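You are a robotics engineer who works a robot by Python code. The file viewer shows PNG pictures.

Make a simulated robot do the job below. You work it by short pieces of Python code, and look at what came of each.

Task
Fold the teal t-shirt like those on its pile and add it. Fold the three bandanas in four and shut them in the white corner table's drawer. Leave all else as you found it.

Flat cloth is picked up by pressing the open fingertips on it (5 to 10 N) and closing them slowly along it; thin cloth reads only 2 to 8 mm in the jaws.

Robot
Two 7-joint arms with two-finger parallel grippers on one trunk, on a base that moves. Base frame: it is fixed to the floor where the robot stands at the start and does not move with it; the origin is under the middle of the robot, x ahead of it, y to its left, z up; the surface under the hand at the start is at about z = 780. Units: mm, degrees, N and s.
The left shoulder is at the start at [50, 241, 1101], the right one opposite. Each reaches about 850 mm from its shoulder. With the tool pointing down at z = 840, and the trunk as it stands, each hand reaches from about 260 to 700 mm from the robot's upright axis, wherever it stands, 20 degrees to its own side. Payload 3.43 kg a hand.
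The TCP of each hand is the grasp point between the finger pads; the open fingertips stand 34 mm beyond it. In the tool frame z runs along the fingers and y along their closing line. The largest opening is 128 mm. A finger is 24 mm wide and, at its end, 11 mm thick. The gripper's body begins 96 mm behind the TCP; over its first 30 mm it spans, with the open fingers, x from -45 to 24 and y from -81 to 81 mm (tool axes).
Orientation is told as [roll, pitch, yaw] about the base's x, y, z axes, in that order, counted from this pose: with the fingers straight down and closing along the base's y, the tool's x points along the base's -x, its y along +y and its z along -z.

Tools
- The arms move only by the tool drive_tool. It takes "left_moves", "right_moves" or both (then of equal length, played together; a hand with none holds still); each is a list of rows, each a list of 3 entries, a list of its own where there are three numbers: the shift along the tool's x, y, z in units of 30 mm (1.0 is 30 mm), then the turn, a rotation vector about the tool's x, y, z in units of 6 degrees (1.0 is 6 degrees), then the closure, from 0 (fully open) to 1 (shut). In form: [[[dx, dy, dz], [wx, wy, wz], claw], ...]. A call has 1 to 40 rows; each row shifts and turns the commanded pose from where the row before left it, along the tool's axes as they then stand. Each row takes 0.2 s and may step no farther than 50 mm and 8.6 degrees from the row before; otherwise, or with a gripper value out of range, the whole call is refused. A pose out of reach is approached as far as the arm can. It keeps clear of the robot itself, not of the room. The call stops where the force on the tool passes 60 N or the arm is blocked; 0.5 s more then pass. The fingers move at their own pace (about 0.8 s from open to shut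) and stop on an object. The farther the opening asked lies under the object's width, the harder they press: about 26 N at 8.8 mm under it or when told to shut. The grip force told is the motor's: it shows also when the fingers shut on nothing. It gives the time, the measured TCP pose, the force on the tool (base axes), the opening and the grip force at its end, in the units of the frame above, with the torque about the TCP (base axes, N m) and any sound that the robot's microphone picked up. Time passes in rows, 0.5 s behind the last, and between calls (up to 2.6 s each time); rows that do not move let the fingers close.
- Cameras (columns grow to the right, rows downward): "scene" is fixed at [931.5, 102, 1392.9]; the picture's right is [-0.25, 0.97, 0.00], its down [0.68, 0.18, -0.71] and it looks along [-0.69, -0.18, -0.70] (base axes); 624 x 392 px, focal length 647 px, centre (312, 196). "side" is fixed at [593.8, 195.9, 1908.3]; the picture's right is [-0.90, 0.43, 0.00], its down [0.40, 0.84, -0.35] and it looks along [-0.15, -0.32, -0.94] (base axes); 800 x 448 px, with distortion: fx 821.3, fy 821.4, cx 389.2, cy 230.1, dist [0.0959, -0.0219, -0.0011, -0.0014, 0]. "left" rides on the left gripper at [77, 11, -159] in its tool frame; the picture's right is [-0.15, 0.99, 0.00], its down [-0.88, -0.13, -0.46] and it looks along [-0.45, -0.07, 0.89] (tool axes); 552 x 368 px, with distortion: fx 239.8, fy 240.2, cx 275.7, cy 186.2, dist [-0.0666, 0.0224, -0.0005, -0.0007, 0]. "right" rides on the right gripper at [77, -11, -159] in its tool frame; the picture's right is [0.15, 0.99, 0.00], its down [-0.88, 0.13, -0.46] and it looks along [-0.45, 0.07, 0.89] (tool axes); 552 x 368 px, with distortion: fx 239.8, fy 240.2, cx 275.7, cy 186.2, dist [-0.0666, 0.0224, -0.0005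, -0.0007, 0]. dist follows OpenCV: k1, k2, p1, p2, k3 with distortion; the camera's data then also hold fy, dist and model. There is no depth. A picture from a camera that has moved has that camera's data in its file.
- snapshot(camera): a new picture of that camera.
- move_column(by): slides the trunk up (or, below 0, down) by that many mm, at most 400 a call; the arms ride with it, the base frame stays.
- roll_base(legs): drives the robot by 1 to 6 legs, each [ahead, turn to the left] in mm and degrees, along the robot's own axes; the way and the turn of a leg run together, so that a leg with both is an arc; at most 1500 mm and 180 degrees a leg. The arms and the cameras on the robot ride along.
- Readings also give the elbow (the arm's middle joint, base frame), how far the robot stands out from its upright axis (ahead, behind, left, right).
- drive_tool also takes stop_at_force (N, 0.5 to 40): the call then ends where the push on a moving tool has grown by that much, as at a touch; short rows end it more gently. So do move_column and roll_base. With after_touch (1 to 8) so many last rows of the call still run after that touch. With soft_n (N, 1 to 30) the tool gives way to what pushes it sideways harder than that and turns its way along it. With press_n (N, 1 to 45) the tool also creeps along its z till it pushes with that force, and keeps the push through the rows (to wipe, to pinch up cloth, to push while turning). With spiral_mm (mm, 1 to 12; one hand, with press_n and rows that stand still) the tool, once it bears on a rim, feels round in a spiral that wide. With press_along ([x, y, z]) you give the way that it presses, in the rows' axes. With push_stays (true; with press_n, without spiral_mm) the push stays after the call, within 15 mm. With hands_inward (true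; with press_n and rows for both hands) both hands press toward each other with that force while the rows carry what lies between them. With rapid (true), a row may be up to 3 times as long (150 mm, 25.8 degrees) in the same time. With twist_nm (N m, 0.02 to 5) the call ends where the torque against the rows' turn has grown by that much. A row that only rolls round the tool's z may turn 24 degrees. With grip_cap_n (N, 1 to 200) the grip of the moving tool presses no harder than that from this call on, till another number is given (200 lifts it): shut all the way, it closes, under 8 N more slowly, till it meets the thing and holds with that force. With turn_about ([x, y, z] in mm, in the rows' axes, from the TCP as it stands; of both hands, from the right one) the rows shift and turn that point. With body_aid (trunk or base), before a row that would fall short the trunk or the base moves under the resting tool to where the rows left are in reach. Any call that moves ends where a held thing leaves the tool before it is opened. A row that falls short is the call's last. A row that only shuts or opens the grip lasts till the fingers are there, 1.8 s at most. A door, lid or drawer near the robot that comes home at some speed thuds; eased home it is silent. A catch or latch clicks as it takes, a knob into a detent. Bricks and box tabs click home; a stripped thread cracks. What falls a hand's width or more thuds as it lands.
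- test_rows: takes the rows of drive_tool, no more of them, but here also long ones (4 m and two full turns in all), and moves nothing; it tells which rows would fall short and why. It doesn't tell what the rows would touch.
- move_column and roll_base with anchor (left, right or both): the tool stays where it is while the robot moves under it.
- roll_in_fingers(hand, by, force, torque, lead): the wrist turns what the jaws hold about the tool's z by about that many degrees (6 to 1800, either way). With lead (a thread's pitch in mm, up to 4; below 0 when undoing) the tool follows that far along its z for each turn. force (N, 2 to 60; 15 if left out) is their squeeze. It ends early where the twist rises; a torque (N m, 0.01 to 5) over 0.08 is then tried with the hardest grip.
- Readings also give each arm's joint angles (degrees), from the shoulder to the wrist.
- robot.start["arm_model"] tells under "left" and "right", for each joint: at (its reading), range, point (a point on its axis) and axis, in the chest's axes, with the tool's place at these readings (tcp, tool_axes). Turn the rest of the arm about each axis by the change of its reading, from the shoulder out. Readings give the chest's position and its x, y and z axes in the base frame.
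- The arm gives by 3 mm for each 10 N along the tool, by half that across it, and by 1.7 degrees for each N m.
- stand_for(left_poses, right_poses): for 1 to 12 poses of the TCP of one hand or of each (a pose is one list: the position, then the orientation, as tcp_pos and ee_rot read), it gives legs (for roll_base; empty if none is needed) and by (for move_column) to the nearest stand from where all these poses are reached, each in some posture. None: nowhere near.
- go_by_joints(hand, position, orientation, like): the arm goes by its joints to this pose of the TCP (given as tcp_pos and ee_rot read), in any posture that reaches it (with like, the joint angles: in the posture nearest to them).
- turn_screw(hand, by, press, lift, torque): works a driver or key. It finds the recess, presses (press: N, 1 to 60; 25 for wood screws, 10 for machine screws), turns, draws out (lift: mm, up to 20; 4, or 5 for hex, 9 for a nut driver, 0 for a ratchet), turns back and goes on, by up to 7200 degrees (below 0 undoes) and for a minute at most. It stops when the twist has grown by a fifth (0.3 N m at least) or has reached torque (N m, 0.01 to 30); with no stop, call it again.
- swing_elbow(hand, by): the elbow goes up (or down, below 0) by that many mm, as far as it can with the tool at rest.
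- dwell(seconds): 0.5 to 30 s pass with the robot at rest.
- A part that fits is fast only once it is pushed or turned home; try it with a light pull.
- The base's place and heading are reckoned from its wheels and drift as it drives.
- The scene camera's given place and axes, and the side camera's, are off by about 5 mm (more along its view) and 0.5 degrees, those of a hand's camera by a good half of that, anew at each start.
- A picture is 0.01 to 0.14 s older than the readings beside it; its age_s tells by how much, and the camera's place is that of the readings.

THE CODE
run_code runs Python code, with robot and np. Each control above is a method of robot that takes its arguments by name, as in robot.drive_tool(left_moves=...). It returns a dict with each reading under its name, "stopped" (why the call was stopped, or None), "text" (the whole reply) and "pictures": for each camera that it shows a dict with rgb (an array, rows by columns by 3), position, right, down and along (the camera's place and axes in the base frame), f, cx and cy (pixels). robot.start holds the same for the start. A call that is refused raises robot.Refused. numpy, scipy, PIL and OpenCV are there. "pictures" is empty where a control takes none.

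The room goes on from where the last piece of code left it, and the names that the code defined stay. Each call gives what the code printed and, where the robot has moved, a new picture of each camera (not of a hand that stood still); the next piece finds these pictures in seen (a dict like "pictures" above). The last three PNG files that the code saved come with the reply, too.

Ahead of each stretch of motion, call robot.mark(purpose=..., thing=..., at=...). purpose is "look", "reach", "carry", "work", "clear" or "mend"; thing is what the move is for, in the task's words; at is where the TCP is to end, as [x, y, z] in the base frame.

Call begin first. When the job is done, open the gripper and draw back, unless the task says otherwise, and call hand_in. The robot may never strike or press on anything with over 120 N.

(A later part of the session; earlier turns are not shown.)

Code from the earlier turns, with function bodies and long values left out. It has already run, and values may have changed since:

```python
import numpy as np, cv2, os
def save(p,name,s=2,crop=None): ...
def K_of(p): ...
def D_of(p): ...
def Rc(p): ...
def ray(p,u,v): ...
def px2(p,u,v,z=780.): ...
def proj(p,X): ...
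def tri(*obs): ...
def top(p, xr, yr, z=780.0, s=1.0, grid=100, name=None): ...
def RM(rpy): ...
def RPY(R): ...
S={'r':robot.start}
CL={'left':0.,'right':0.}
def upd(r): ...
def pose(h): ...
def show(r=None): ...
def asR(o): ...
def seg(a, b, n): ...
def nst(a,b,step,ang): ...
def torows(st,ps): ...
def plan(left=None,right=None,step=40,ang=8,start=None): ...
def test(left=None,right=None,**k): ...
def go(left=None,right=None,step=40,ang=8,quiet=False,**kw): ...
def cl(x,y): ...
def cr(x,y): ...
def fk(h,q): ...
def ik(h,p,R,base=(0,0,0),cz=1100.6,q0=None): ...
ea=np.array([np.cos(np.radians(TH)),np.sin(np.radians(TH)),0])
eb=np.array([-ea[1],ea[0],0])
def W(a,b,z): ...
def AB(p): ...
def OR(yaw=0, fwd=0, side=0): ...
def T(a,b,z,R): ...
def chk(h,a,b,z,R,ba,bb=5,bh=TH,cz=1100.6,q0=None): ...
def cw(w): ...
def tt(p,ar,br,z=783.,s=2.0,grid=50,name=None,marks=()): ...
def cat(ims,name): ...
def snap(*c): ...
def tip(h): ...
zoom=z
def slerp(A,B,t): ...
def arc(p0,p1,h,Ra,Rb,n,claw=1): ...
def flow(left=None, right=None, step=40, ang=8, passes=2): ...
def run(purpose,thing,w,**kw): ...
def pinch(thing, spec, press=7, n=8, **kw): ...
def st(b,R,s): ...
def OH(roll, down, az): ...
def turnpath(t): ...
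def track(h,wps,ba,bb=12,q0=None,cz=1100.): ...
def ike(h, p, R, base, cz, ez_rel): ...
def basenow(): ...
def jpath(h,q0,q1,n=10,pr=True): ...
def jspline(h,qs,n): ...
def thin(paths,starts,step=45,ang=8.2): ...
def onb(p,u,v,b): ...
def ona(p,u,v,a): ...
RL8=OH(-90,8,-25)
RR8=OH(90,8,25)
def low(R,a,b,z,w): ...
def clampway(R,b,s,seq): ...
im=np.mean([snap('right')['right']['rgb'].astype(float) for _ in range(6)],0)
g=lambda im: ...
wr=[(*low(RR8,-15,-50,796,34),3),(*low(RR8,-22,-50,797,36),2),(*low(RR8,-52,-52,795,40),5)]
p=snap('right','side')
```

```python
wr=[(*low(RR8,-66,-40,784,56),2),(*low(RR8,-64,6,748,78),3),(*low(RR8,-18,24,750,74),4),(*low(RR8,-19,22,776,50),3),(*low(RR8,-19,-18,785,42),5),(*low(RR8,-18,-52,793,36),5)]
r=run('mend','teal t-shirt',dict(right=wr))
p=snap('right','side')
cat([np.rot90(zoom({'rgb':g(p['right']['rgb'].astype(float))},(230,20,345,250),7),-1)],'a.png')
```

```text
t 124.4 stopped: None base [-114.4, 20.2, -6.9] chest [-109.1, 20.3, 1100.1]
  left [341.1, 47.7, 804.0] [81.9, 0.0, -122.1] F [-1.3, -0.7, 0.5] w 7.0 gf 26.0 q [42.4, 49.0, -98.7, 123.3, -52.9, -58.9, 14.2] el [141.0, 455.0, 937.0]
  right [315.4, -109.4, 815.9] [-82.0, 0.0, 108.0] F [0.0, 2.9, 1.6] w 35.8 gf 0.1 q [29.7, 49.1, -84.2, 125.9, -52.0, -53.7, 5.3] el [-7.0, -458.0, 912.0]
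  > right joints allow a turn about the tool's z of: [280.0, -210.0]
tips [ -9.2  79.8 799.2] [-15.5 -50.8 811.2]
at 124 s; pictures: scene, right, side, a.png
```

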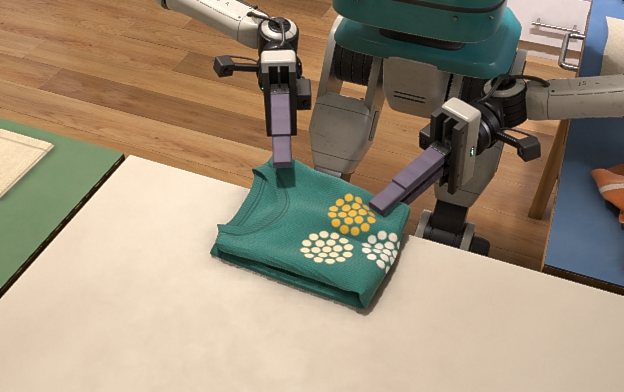

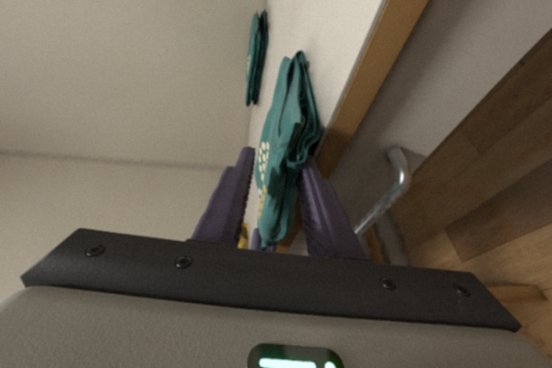

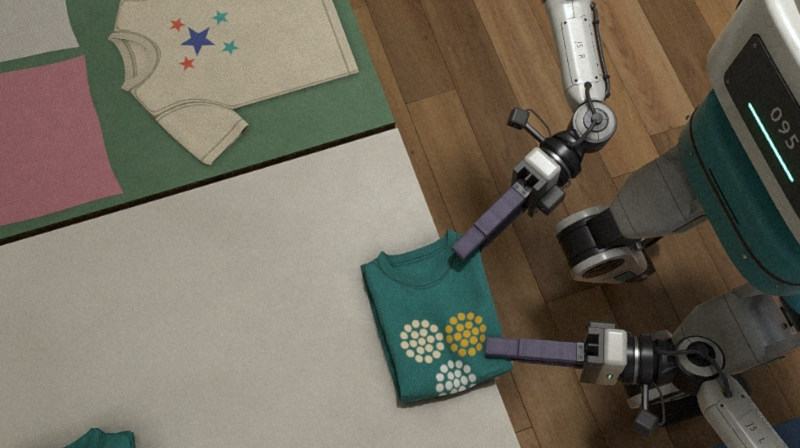

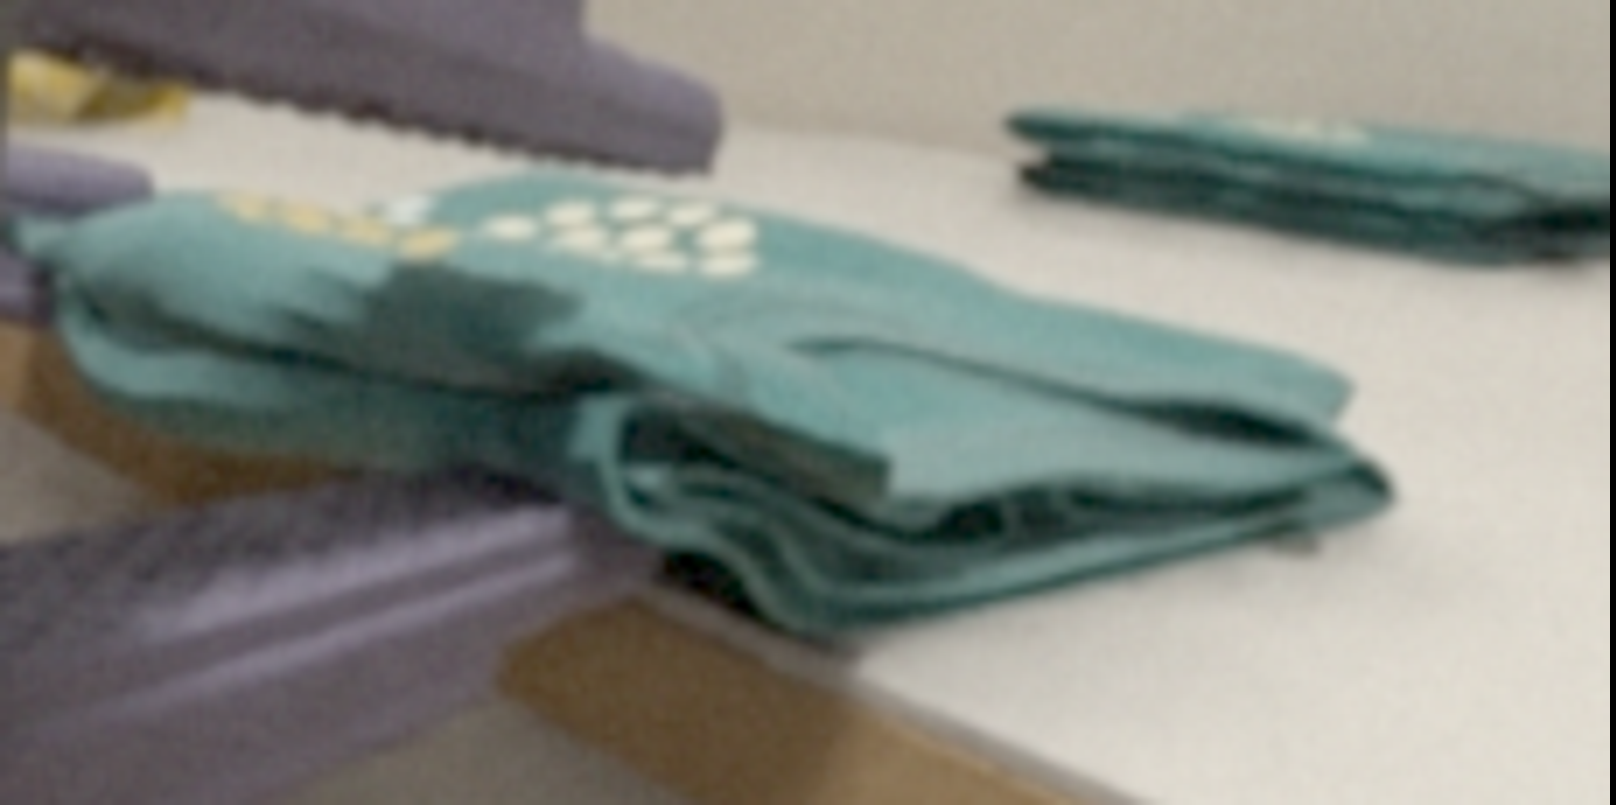

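```python
wr=[(*low(RR8,-17,-52,794,12),4),(low(RR8,-17,-52,794,10)[0],RR8,1,4)]
r=run('reach','teal t-shirt',dict(right=wr))
def both(a,z,dn,db=0,az=25,c=1,n=None):
    RL_=OH(-90,dn,-az);RR_=OH(90,dn,az)
    l=(T(a+3,80+db,z,RL_),RL_,c);r_=(T(a-3,-51+db,z,RR_),RR_,c)
    return (l+(n,),r_+(n,)) if n else (l,r_)
def pair(ws): return dict(left=[w[0] for w in ws],right=[w[1] for w in ws])
w=flow(**pair([both(-5,840,14,n=3),both(30,915,24,n=4),both(80,985,30,15,n=5)]),step=25)
r=run('carry','teal t-shirt',w)
```

```text
t 126.7 stopped: None base [-114.4, 20.2, -6.9] chest [-109.1, 20.3, 1100.1]
  left [341.1, 47.6, 804.0] [81.9, 0.0, -122.1] F [-1.4, -0.9, 0.6] w 7.0 gf 26.2 q [42.4, 49.0, -98.7, 123.3, -52.9, -58.9, 14.2] el [141.0, 455.0, 937.0]
  right [314.4, -110.1, 804.5] [-82.1, -0.1, 108.0] F [-0.6, 1.8, 2.7] w 7.0 gf 25.6 q [28.5, 48.7, -84.4, 123.9, -54.6, -53.0, 7.3] el [-10.0, -456.0, 908.0]
  > right joints allow a turn about the tool's z of: [290.0, -210.0]
tips [ -9.2  79.7 799.2] [-16.4 -51.6 799.8]
t 130.3 stopped: None base [-114.4, 20.2, -6.9] chest [-109.1, 20.3, 1100.4]
  left [438.0, 49.3, 1001.2] [60.3, 0.0, -121.9] F [-1.4, -1.3, -0.7] w 7.0 gf 25.6 q [87.4, 50.4, -83.3, 126.6, 40.0, -60.0, -26.2] el [209.0, 452.0, 1093.0]
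  right [412.0, -104.3, 1000.4] [-60.3, 0.4, 108.1] F [-1.0, 0.1, 0.9] w 7.0 gf 26.0 q [74.6, 41.3, -69.7, 126.2, 35.7, -71.1, -31.0] el [125.0, -443.0, 1042.0]
  > left joints allow a turn about the tool's z of: [200.0, -280.0]
  > right joints allow a turn about the tool's z of: [250.0, -210.0]
tips [ 83.1  95.  984.4] [ 76.  -35.7 983.6]
at 130 s; pictures: scene, right, left, side
```

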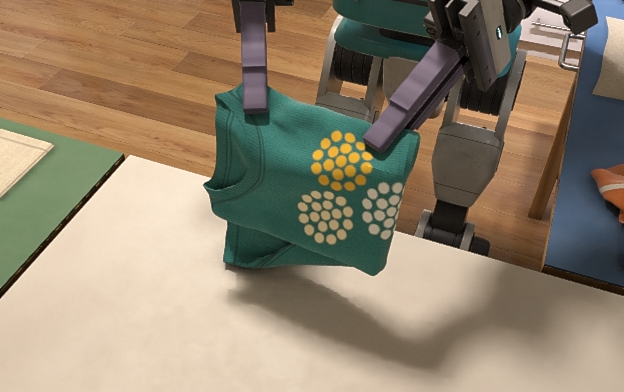

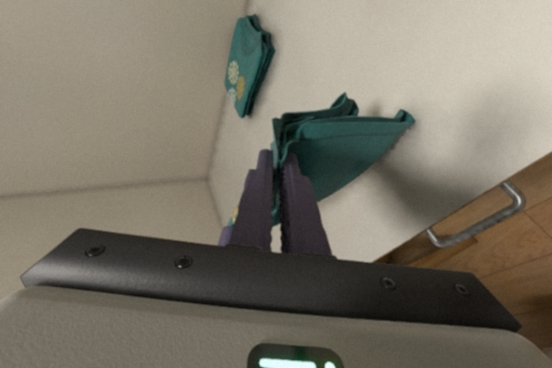

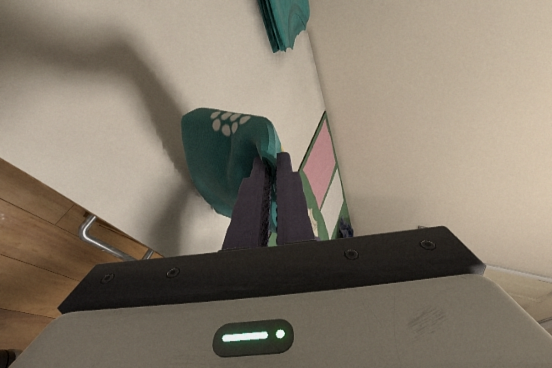

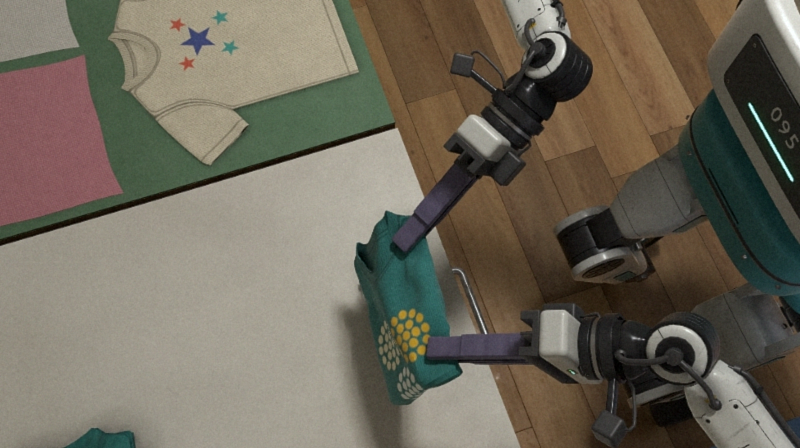

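```python
sc,pl,pr,sd=seen['scene'],seen['left'],seen['right'],seen['side']
for n,o in dict(hem=((sc,225,265),(pr,413,120)),shoulder=((sc,213,214),(pr,357,108),(sd,355,262)),fold=((sc,378,274),(pl,183,115)),tip=((sc,204,184),(pr,345,93),(sd,358,244))).items():
    X,e=tri(*o);print(n,AB(X),np.round(e,1))
ql,qr=S['r']['left_joint angles'],S['r']['right_joint angles']
for ba in(-200,-185):
  for a,z,dn in((625,975,22),(600,915,25),(500,838,30)):
    q=chk('left',a,198,z,OH(-90,dn,-25),ba,12,q0=[80,30,-85,70,40,-40,-40]);q=chk('right',a-6,67,z,OH(90,dn,25),ba,12,q0=[75,5,-70,50,30,-45,-40])
cat([zoom(sc,(180,60,440,300),4),np.rot90(zoom(pr,(240,60,440,240),5),-1)],'a.png')
```

```text
hem [108.8 -66.1 770.2] [1.5 1.5]
shoulder [122.4 -67.8 872.8] [5.8 1.7 5.9]
fold [120.7 127.6 858.8] [2.5 2.5]
tip [115.4 -81.1 907.4] [8.3 5.8 2.9]
left (625, 198, 975) err 0.0 [ 78.  33. -70.  59.  77. -28. -93.] elbow [316. 393. -50.] wrist [598. 292. -24.]
right (619, 67, 975) err 0.0 [ 80.   3. -71.  47.  40. -33. -58.] elbow [ 357. -236.  -49.] wrist [592. -51. -24.]
left (600, 198, 915) err 0.0 [ 77.  37. -80.  65.  73. -23. -83.] elbow [304. 411. -54.] wrist [578. 289. -72.]
right (594, 67, 915) err 0.0 [ 74.   5. -74.  54.  34. -34. -50.] elbow [ 351. -251.  -78.] wrist [572. -48. -71.]
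left (500, 198, 838) err 0.0 [ 74.  50. -90.  90.  41. -24. -46.] elbow [257. 465. -61.] wrist [ 488.  285. -128.]
right (494, 67, 838) err 0.0 [ 64.  15. -76.  80.  19. -48. -36.] elbow [ 325. -300. -131.] wrist [ 482.  -44. -128.]
left (625, 198, 975) err 0.0 [ 80.  37. -75.  65.  75. -26. -86.] elbow [307. 410. -42.] wrist [583. 292. -24.]
right (619, 67, 975) err 0.0 [ 79.   5. -72.  54.  36. -35. -53.] elbow [ 356. -252.  -55.] wrist [577. -51. -24.]
left (600, 198, 915) err 0.0 [ 80.  40. -87.  71.  69. -20. -73.] elbow [297. 425. -41.] wrist [563. 289. -72.]
right (594, 67, 915) err 0.0 [ 73.   8. -74.  60.  30. -37. -47.] elbow [ 348. -264.  -83.] wrist [557. -48. -71.]
left (500, 198, 838) err 0.0 [ 72.  52. -88.  94.  38. -25. -43.] elbow [247. 473. -64.] wrist [ 473.  285. -128.]
right (494, 67, 838) err 0.0 [ 63.  16. -76.  84.  17. -50. -34.] elbow [ 322. -307. -135.] wrist [ 467.  -44. -128.]
at 130 s; pictures: a.png
```

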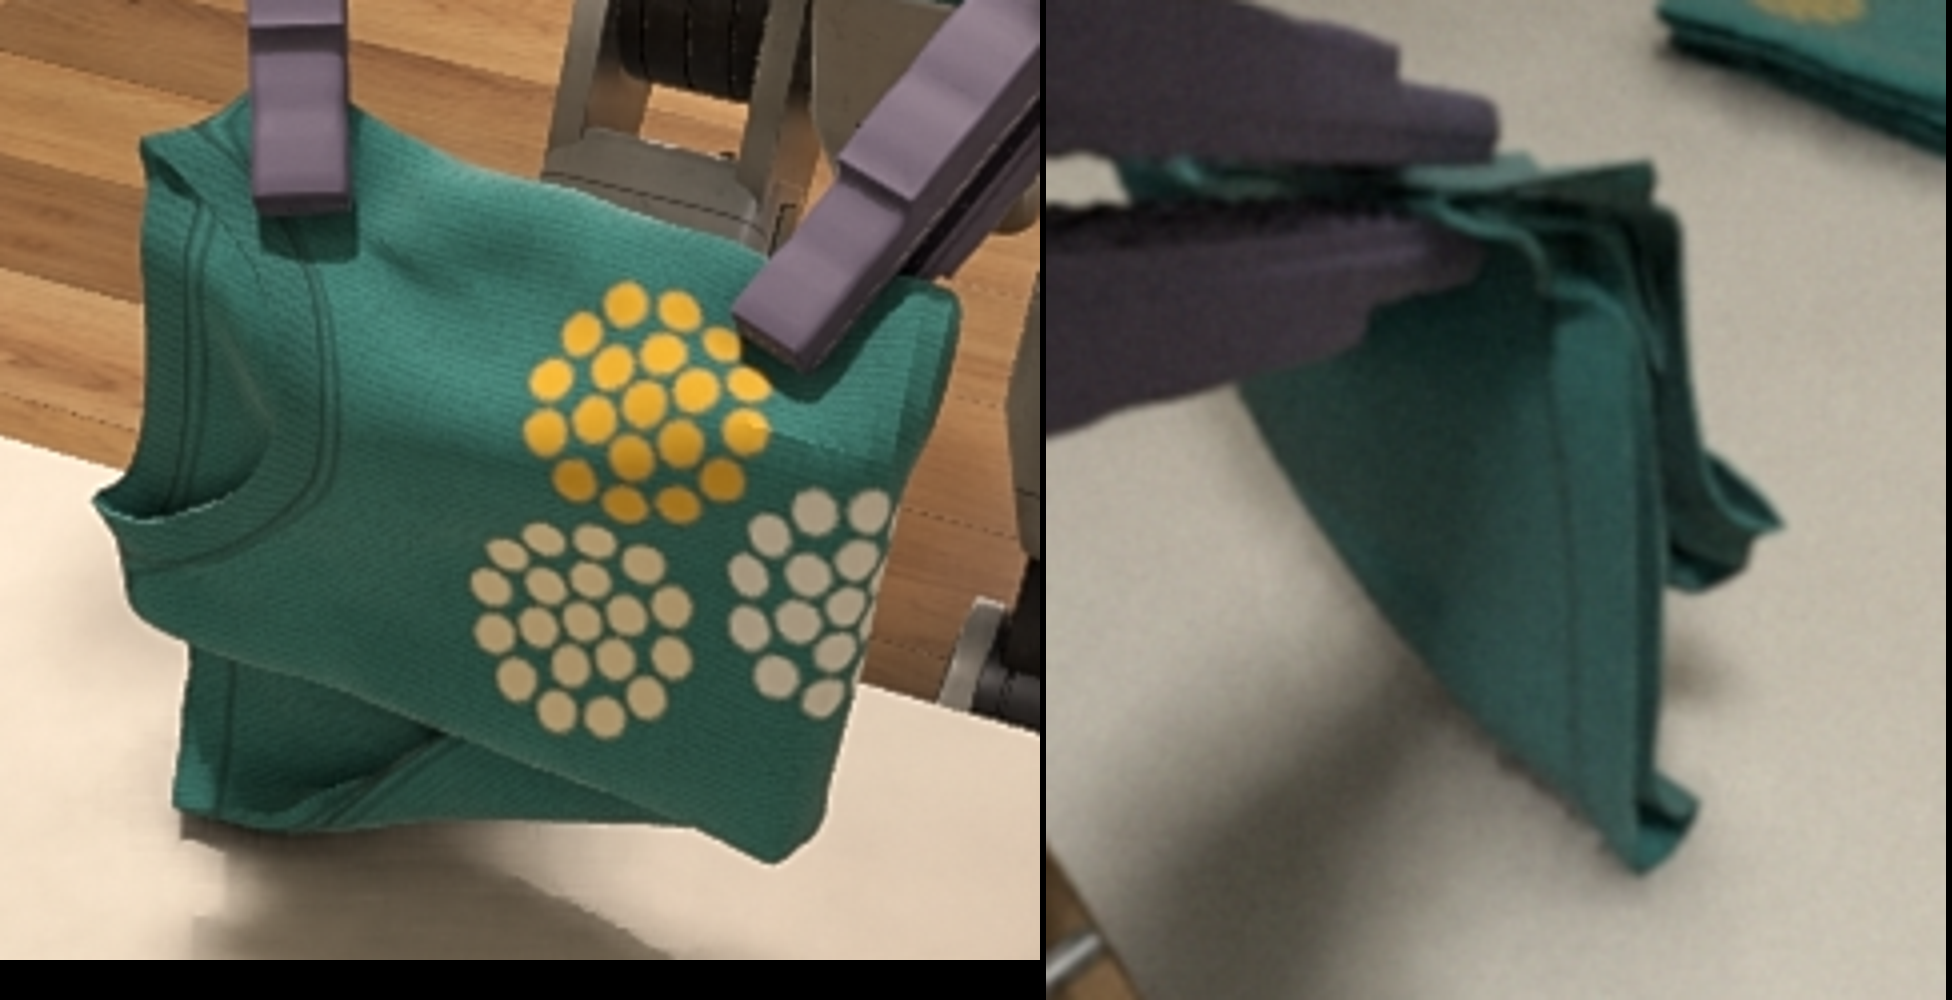

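```python
w=flow(**pair([both(120,1010,28,15,n=3),both(172,1008,26,15,n=3),both(160,985,26,12,n=2),both(120,930,22,8,n=4),both(55,858,15,3,n=5),both(-12,803,8,0,n=6)]),step=25)
r=run('mend','teal t-shirt',w)
p=snap('right','side','scene')
cat([zoom(p['scene'],(160,130,440,370),3),tt(p['side'],(-90,240),(-140,160),z=790,s=2.6,grid=20)],'a.png')
```

```text
t 137.1 stopped: None base [-114.4, 20.2, -6.9] chest [-109.0, 20.3, 1100.3]
  left [340.8, 48.2, 808.8] [81.8, 0.0, -122.0] F [-0.3, -0.5, 1.1] w 6.7 gf 26.2 q [34.9, 49.8, -89.7, 124.2, -52.8, -54.9, 9.7] el [119.0, 461.0, 924.0]
  right [315.7, -108.9, 808.7] [-81.8, 0.0, 107.8] F [-0.7, 1.2, 1.4] w 7.0 gf 25.9 q [20.6, 47.4, -74.8, 124.6, -53.1, -48.9, 1.3] el [-32.0, -449.0, 893.0]
  > left joints allow a turn about the tool's z of: [210.0, -290.0]
  > right joints allow a turn about the tool's z of: [280.0, -210.0]
tips [ -9.5  80.3 804. ] [-15.2 -50.3 803.9]
at 137 s; pictures: scene, right, left, side, a.png
```

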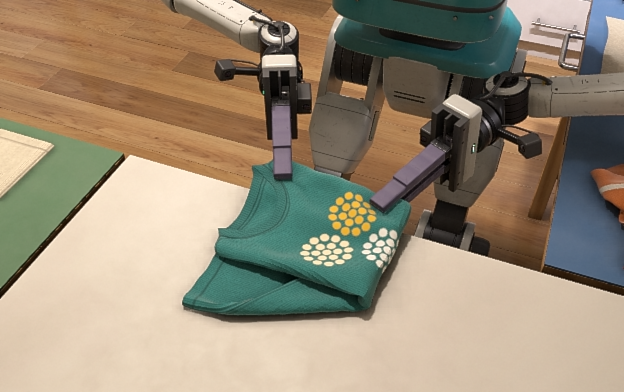

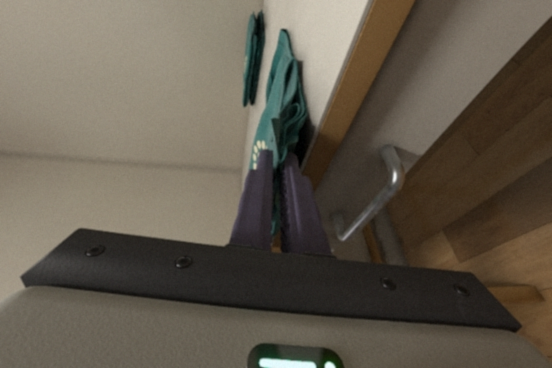

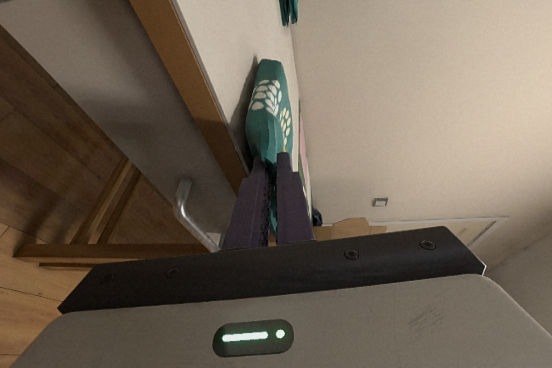

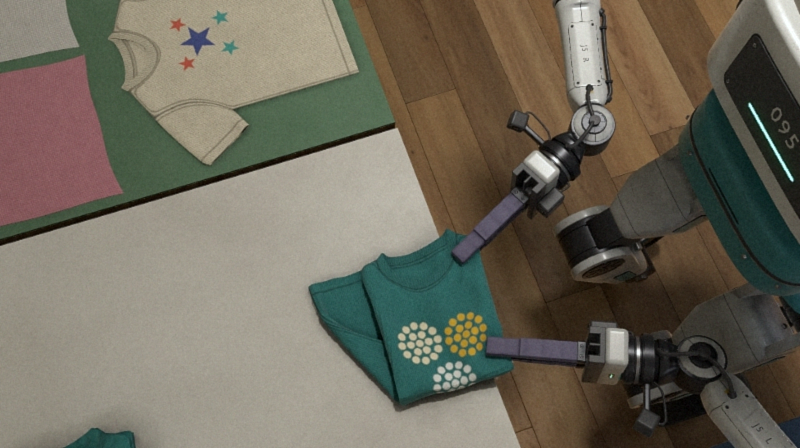

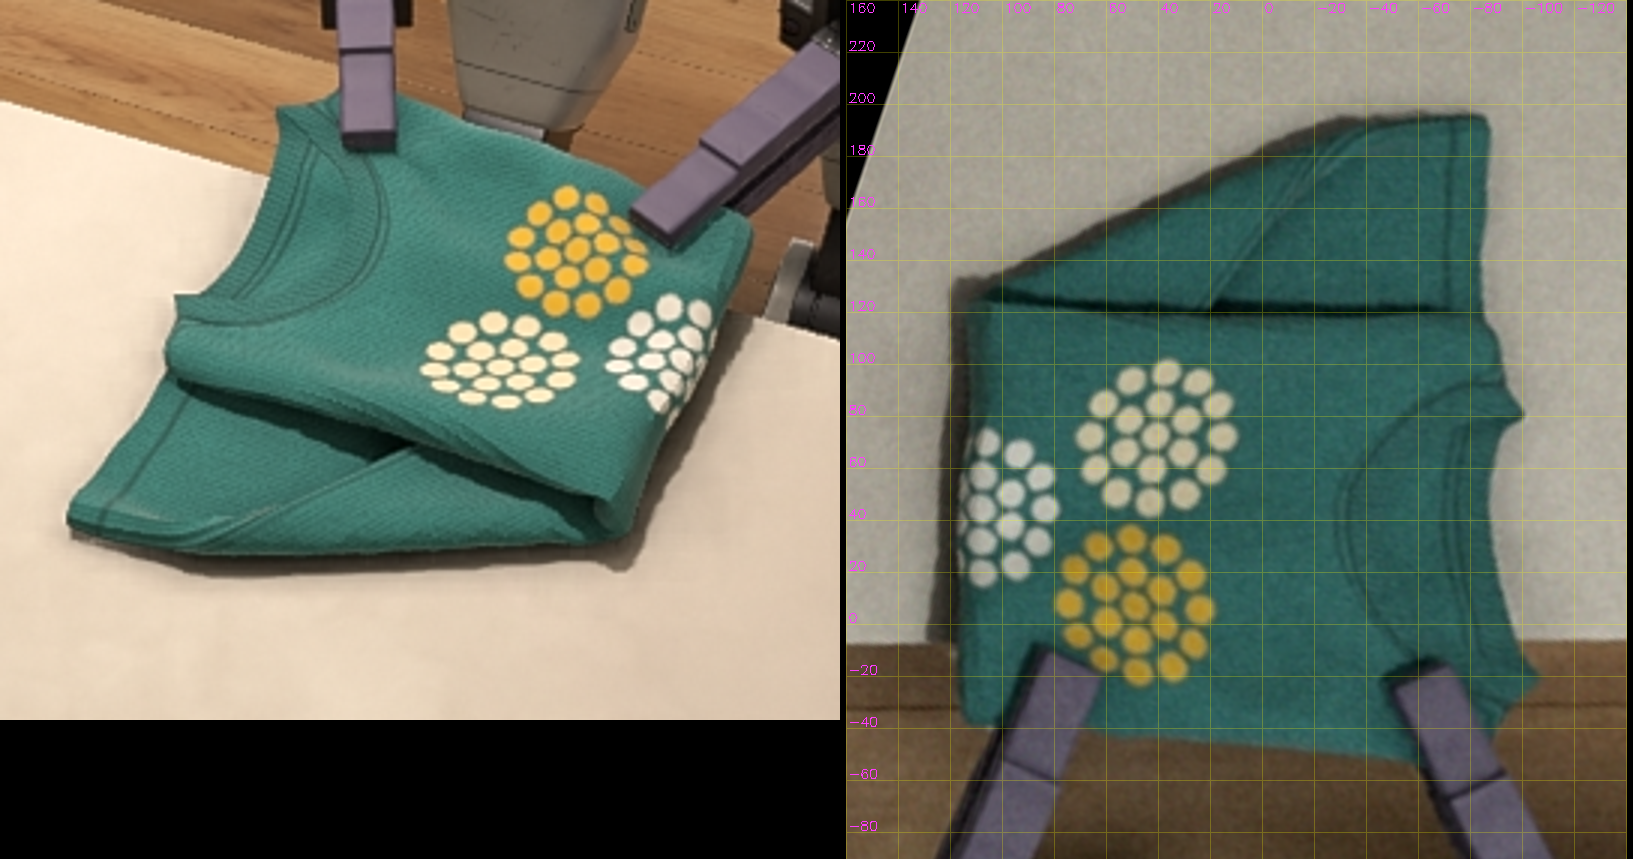

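```python
seq=[(-14,0,790,26,2),(-20,0,768,54,3),(-72,26,762,60,4)]
r=run('clear','teal t-shirt',dict(left=clampway(RL8,80,1,seq),right=clampway(RR8,-51,-1,seq)),quiet=True)
RLv=OR(0);RRv=OR(90,0,15)
w=flow(left=[(T(-62,120,870,OH(-90,12,-28)),OH(-90,12,-28),cw(50)),(T(-40,70,890,OH(-45,50,-28)),OH(-45,50,-28),cw(40)),(T(-90,-20,880,RLv),RLv,cw(28))],
       right=[(T(-62,-110,870,OH(90,12,28)),OH(90,12,28),cw(50)),(T(-10,-170,890,OH(80,50,30)),OH(80,50,30),cw(40)),(T(-15,-230,880,RRv),RRv,cw(32))])
r=run('mend','teal t-shirt',w)
```

```text
tips [-68.9 104.3 791.5] [-69.  -75.8 791.8]
NOT RUN left hand would fall short: row 4, 5, 6, 7, 8, 9, 10, 11, 15, 16, 17, 18, 19, 20, 21, 22 (row 4: joint 4 at its end (1 is at the shoulder); short by 12.0 mm and 6.0 degrees; another posture of the arm reaches the last pose; with body_aid the robot looks for a place from which the rows are in reach)
right hand would fall short: row 4, 5, 6, 7, 8, 9, 10, 11, 12, 13, 14, 16 (row 4: joint 4 at its end (1 is at the shoulder); short by 13.0 mm and 4.0 degrees; another posture of the arm reaches the last pose; with body_aid the robot looks for a place from which the rows are in reach)
at 142 s; pictures: scene, right, left, side
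```

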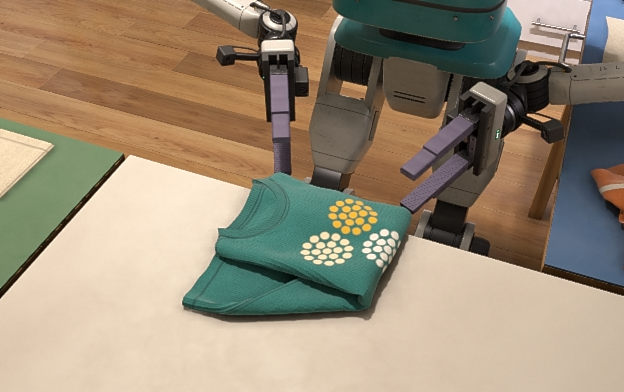

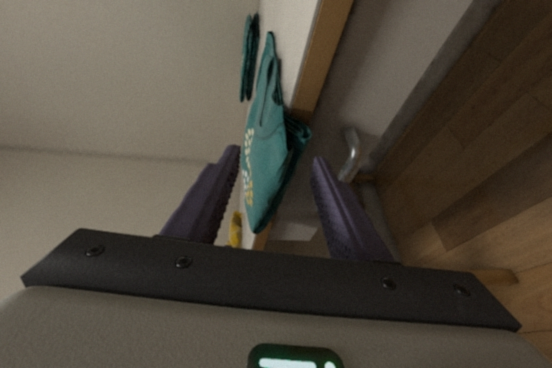

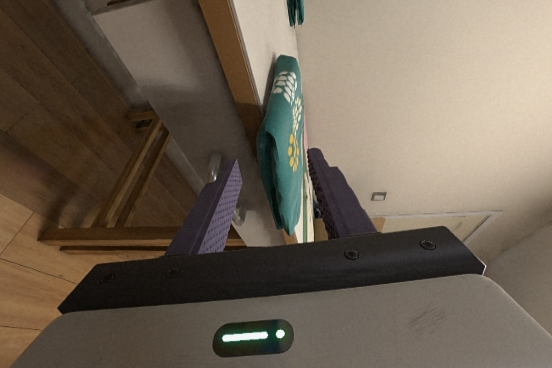

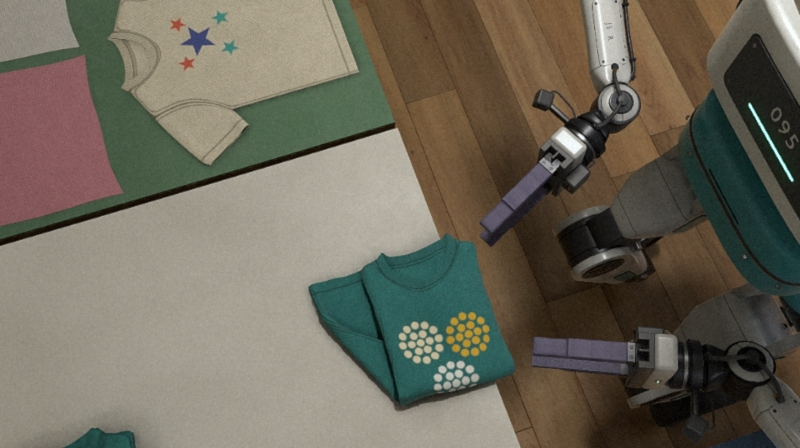

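```python
def via(paths,show_=True):
    # paths: hand -> list of (a,b,z,R,claw); joint-space spline through IK solutions
    bs,cz=basenow();dense={}
    for h,ws in paths.items():
        q=np.array(S['r'][h+'_joint angles'],float);qs=[q];cs=[CL[h]]
        for w_ in ws:
            q,e,_=ik(h,T(*w_[:4]),w_[3],bs,cz,w_[5] if len(w_)>5 else q)
            if show_: print(h,np.round(w_[:3]),'err %.1f'%e,q.round())
            qs.append(q);cs.append(w_[4])
        f,info=jspline(h,qs,200);t=np.arange(1,201)/200
        c=np.interp(t,np.linspace(0,1,len(cs)),cs);dp=T(*ws[-1][:4])-f[-1][0]
        dense[h]=[(p+dp*t[i],R,c[i]) for i,(p,R,_) in enumerate(f)]
        if show_: print(h,'lowest tip',info[:,2].min(),'tips',info[19::20,:3].astype(int).tolist())
    return thin(dense,{h:pose(h) for h in dense})
w=via(dict(left=[(-66,118,862,OH(-90,2,-26),cw(50)),(50,95,885,OH(-90,26,-26),cw(44)),(10,40,890,OH(-50,58,-26),cw(36)),(-85,-15,885,RLv,cw(28))],
           right=[(-66,-90,862,OH(90,2,26),cw(50)),(50,-120,885,OH(90,26,26),cw(44)),(50,-190,890,OH(80,52,35),cw(36)),(-10,-230,885,RRv,cw(32))]))
t=test(**w,step=48,ang=8.4)
```

```text
left [-66 118 862] err 0.0 [ 29.  63. -91. 137. -67. -57.  15.]
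left [ 50  95 885] err 0.0 [ 68.  53. -88. 131.  10. -55. -16.]
left [ 10  40 890] err 0.0 [ 78.  30. -74. 118.  58. -87.   7.]
left [-85 -15 885] err 0.0 [  80.    6.  -69.   95.   81. -110.   86.]
left lowest tip 793.0 tips [[-86, 110, 831], [-82, 115, 858], [-41, 120, 861], [16, 115, 864], [50, 95, 885], [52, 71, 898], [27, 50, 894], [-8, 30, 886], [-46, 7, 882], [-85, -15, 885]]
right [-66 -90 862] err 0.0 [ 15.  61. -75. 137. -67. -51.  11.]
right [  50 -120  885] err 0.0 [ 56.  63. -75. 133.  14. -47. -25.]
right [  50 -190  890] err 0.0 [ 69.  65. -65. 117.  74. -63. -63.]
right [ -10 -230  885] err 0.0 [ 79.  55. -66.  98.  97. -95. -47.]
right lowest tip 794.0 tips [[-85, -80, 830], [-81, -86, 856], [-41, -95, 864], [14, -105, 868], [50, -120, 885], [62, -147, 896], [57, -178, 894], [41, -200, 886], [18, -215, 881], [-10, -230, 885]]
24 rows: every row is in reach
at 143 s; pictures: scene, side
```

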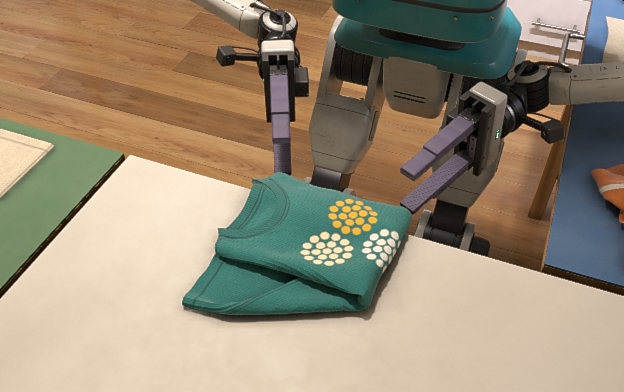

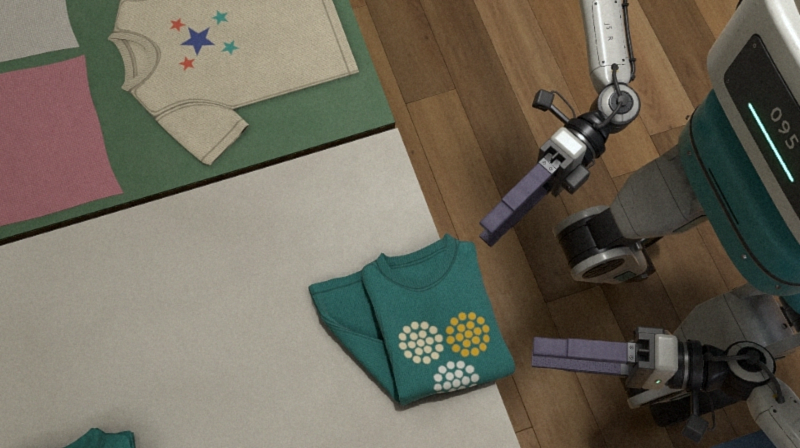

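```python
r=run('mend','teal t-shirt',w)
r=upd(robot.roll_base(legs=[[185,0]]));print(r['stopped'],AB(r['chest position']),tip('left'),tip('right'))
p=snap('left','right','side')
cat([tt(p['left'],(-60,230),(-160,160),z=795,s=2.6,grid=20),tt(p['right'],(-60,230),(-160,160),z=784,s=2.6,grid=20)],'a.png')
```

```text
t 147.9 stopped: None base [-114.4, 20.2, -6.9] chest [-109.0, 20.3, 1101.0]
  left [283.4, -54.8, 918.4] [0.1, -0.4, -6.6] F [-0.7, 0.6, -0.6] w 28.2 gf 0.2 q [90.1, 8.4, -80.5, 95.0, 90.5, -99.6, 86.9] el [280.0, 242.0, 1105.0]
  right [329.8, -286.3, 917.3] [0.0, -15.0, 82.8] F [0.1, 0.4, -0.1] w 33.6 gf 0.1 q [84.5, 56.6, -74.7, 97.9, 99.7, -91.0, -47.8] el [66.0, -494.0, 1088.0]
  > left joints allow a turn about the tool's z of: [250.0, -80.0]
  > right joints allow a turn about the tool's z of: [220.0, -120.0]
tips [-84.2 -14.6 884.4] [ -10.1 -230.   884.5]
None [-299.7   13.2 1101.1] [ 98.3 -13.9 885.2] [ 173.1 -229.7  885.1]
at 150 s; pictures: scene, right, left, side, a.png
```

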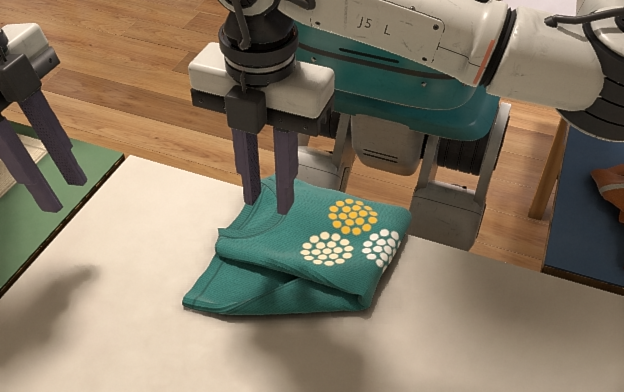

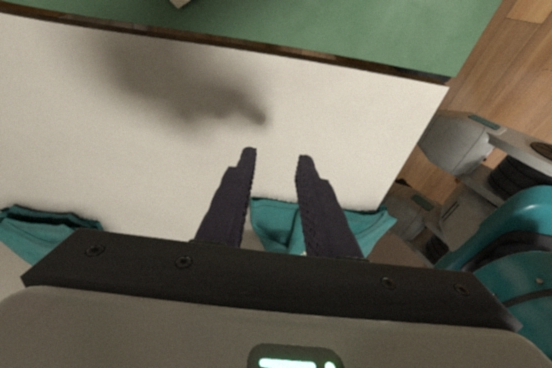

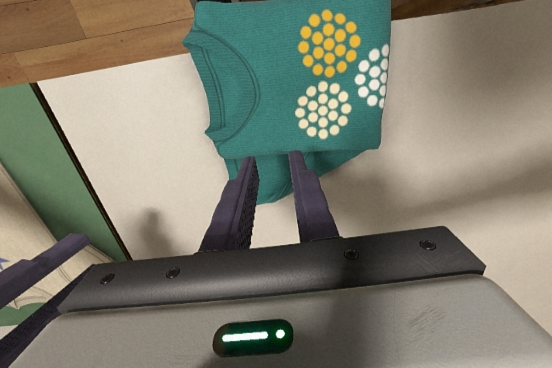

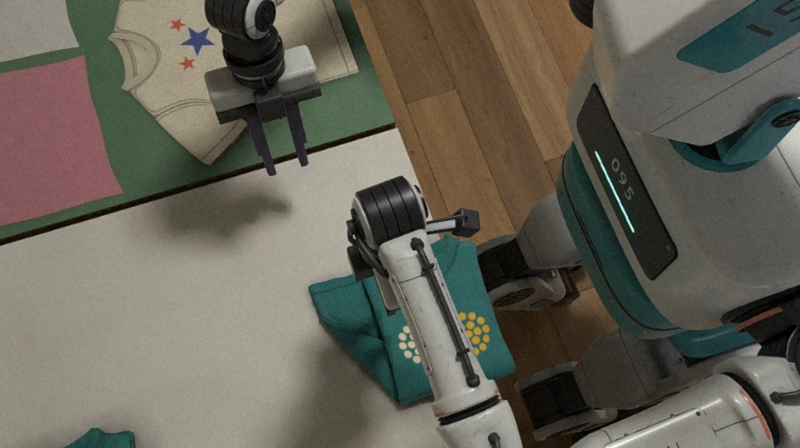

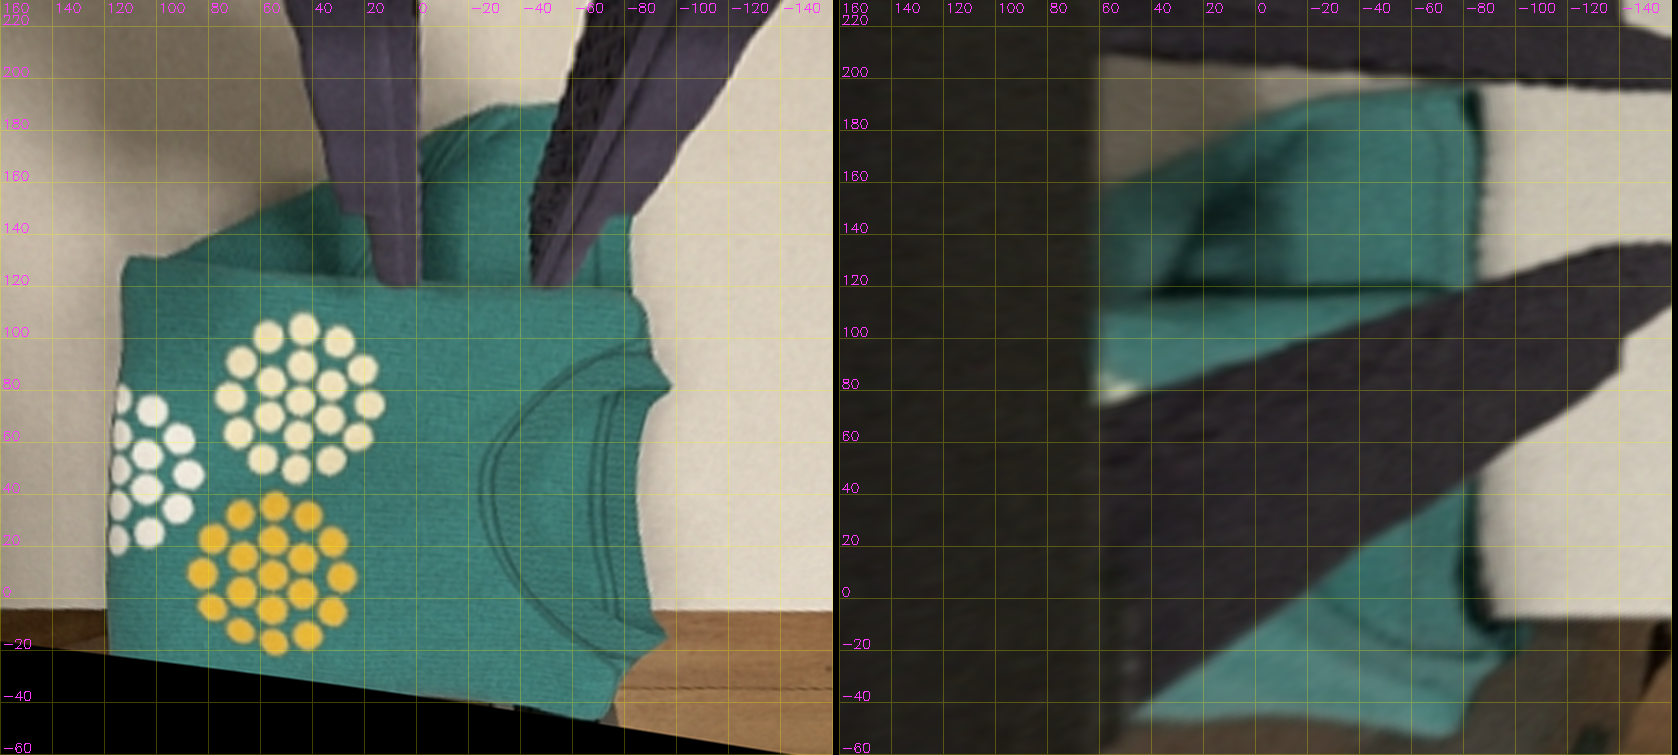

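```python
r=go(left=[(T(97,-59,830,RLv),RLv,cw(30))],quiet=True)
r=pinch('teal t-shirt',{'left':(97,-59,796,RLv,11*eb)},press=5,n=7)
tl=tip('left');Rpk=OR(0,0,-22)
w=dict(left=[(T(tl[0],tl[1]+3,820,OR(0,0,-5)),OR(0,0,-5),1,3),(T(tl[0]-4,tl[1]+25,856,OR(0,0,-15)),OR(0,0,-15),1,3),(T(tl[0]-10,tl[1]+62,876,Rpk),Rpk,1,3)])
r=run('mend','teal t-shirt',w)
p=snap('scene','side','right')
cat([zoom(p['scene'],(150,110,430,350),3),zoom(p['side'],(280,200,540,430),3)],'a.png')
```

```text
t 155.6 stopped: None base [72.1, -3.1, -7.2] chest [73.7, -1.0, 1101.1]
  left [458.8, -110.9, 820.9] [-0.4, 0.2, -7.0] F [-0.7, -2.0, 5.4] w 4.2 gf 4.4 q [80.7, 3.1, -87.8, 89.6, 80.9, -91.2, 86.2] el [457.0, 191.0, 1052.0]
  right [512.2, -308.5, 917.8] [-0.1, -15.0, 82.7] F [-1.5, 0.0, 0.9] w 33.6 gf 0.0 q [84.5, 56.6, -74.7, 97.9, 99.7, -91.0, -47.8] el [248.0, -516.0, 1089.0]
  > left joints allow a turn about the tool's z of: [250.0, -90.0]
tips [ 96.4 -49.2 786.9] [ 173.7 -229.8  885. ]
t 157.9 stopped: None base [72.1, -3.1, -7.2] chest [74.0, -1.2, 1101.1]
  left [457.2, -35.6, 907.3] [-21.4, -0.1, -7.3] F [-1.6, 0.0, -0.4] w 1.9 gf 26.1 q [78.0, 30.7, -71.6, 114.4, 88.5, -84.0, 81.5] el [440.0, 339.0, 1050.0]
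  right [512.3, -308.8, 917.6] [-0.1, -15.0, 82.7] F [-1.3, -0.3, 0.8] w 33.6 gf 0.0 q [84.5, 56.6, -74.6, 97.9, 99.7, -91.0, -47.8] el [248.0, -516.0, 1089.0]
  > left joints allow a turn about the tool's z of: [250.0, -90.0]
tips [ 85.7  13.1 875.6] [ 173.8 -230.1  884.8]
at 158 s; pictures: scene, left, side, a.png
```

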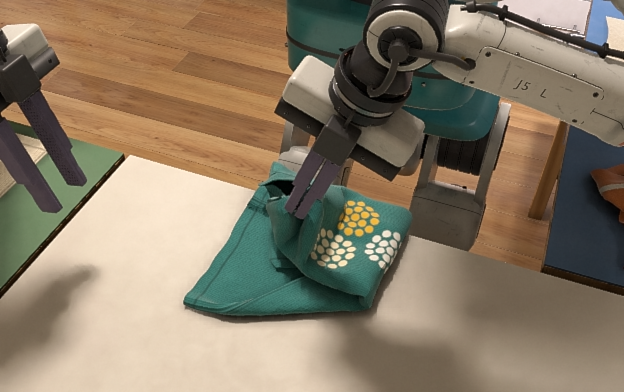

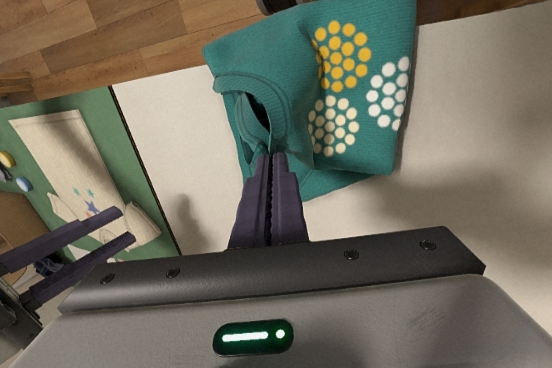

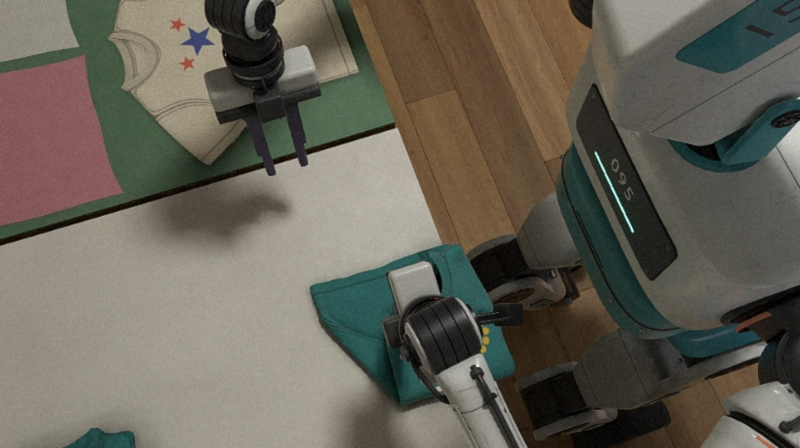

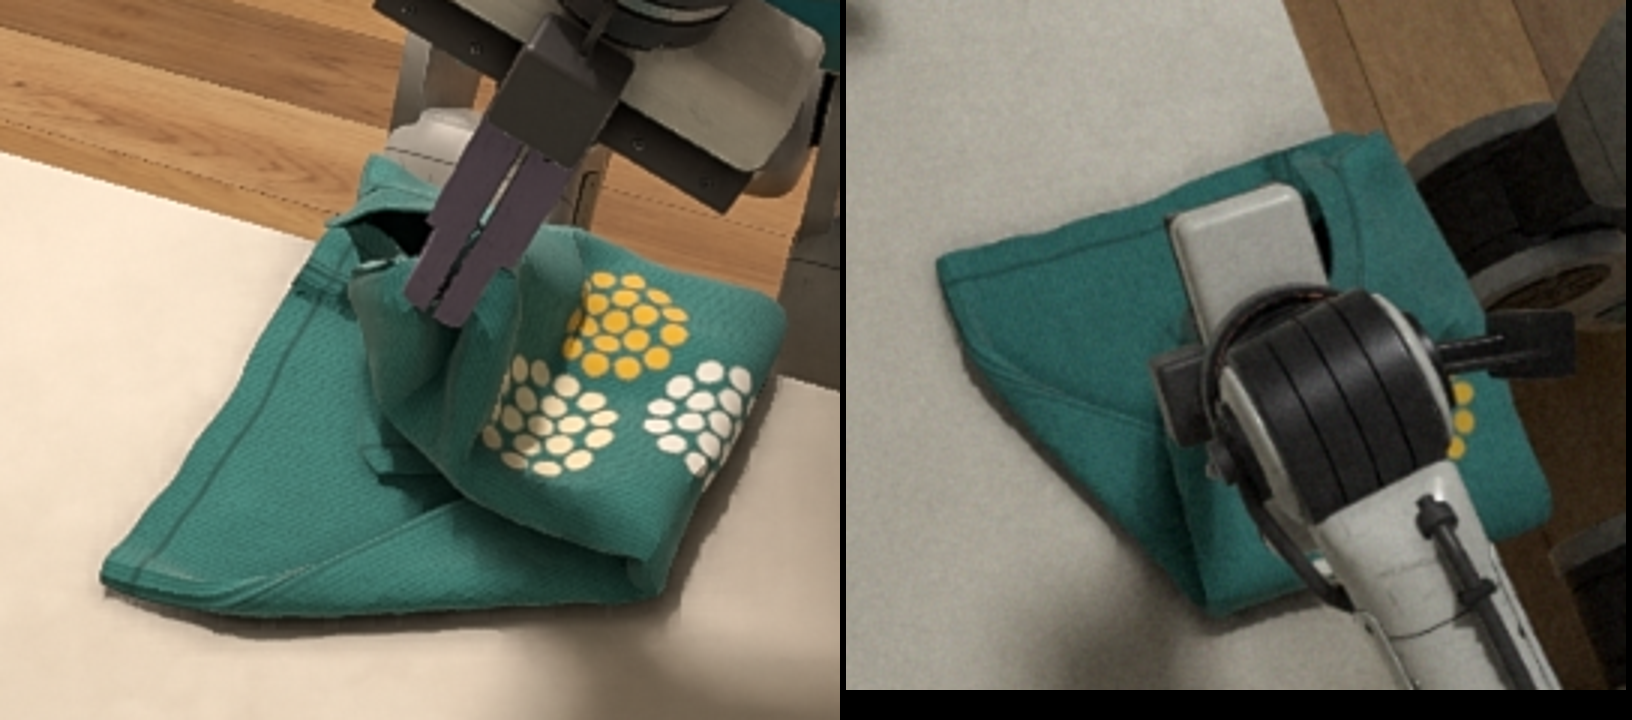

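```python
RRv=OR(90,0,16)
w=flow(right=[(T(175,-110,850,RRv),RRv,cw(30)),(T(174,-69,815,RRv),RRv,cw(30))])
r=run('mend','teal t-shirt',w,quiet=True)
r=pinch('teal t-shirt',{'right':(174,-69,790,RRv,-12*ea)},press=7,n=7)
tr=tip('right')
p=snap('scene','side','right')
cat([zoom(p['scene'],(150,130,400,350),3),zoom(p['right'],(180,40,380,240),3)],'a.png')
```

```text
tips [ 85.9  13.5 875.1] [172.7 -68.6 814.9]
t 164.1 stopped: None base [72.2, -3.1, -7.2] chest [73.6, -0.9, 1101.5]
  left [457.2, -35.2, 906.9] [-21.4, -0.1, -7.3] F [-1.3, 0.1, -0.1] w 1.9 gf 26.4 q [77.9, 30.7, -71.8, 114.4, 88.4, -84.0, 81.4] el [440.0, 339.0, 1050.0]
  right [521.8, -145.4, 817.9] [-0.7, -16.3, 83.1] F [2.5, -1.0, 7.3] w 2.9 gf 26.2 q [75.4, 36.7, -81.4, 99.9, 85.7, -77.1, -28.6] el [324.0, -446.0, 1039.0]
  > right joints allow a turn about the tool's z of: [200.0, -140.0]
tips [ 85.7  13.5 875.2] [163.6 -66.  785.3]
at 164 s; pictures: scene, right, side, a.png
```

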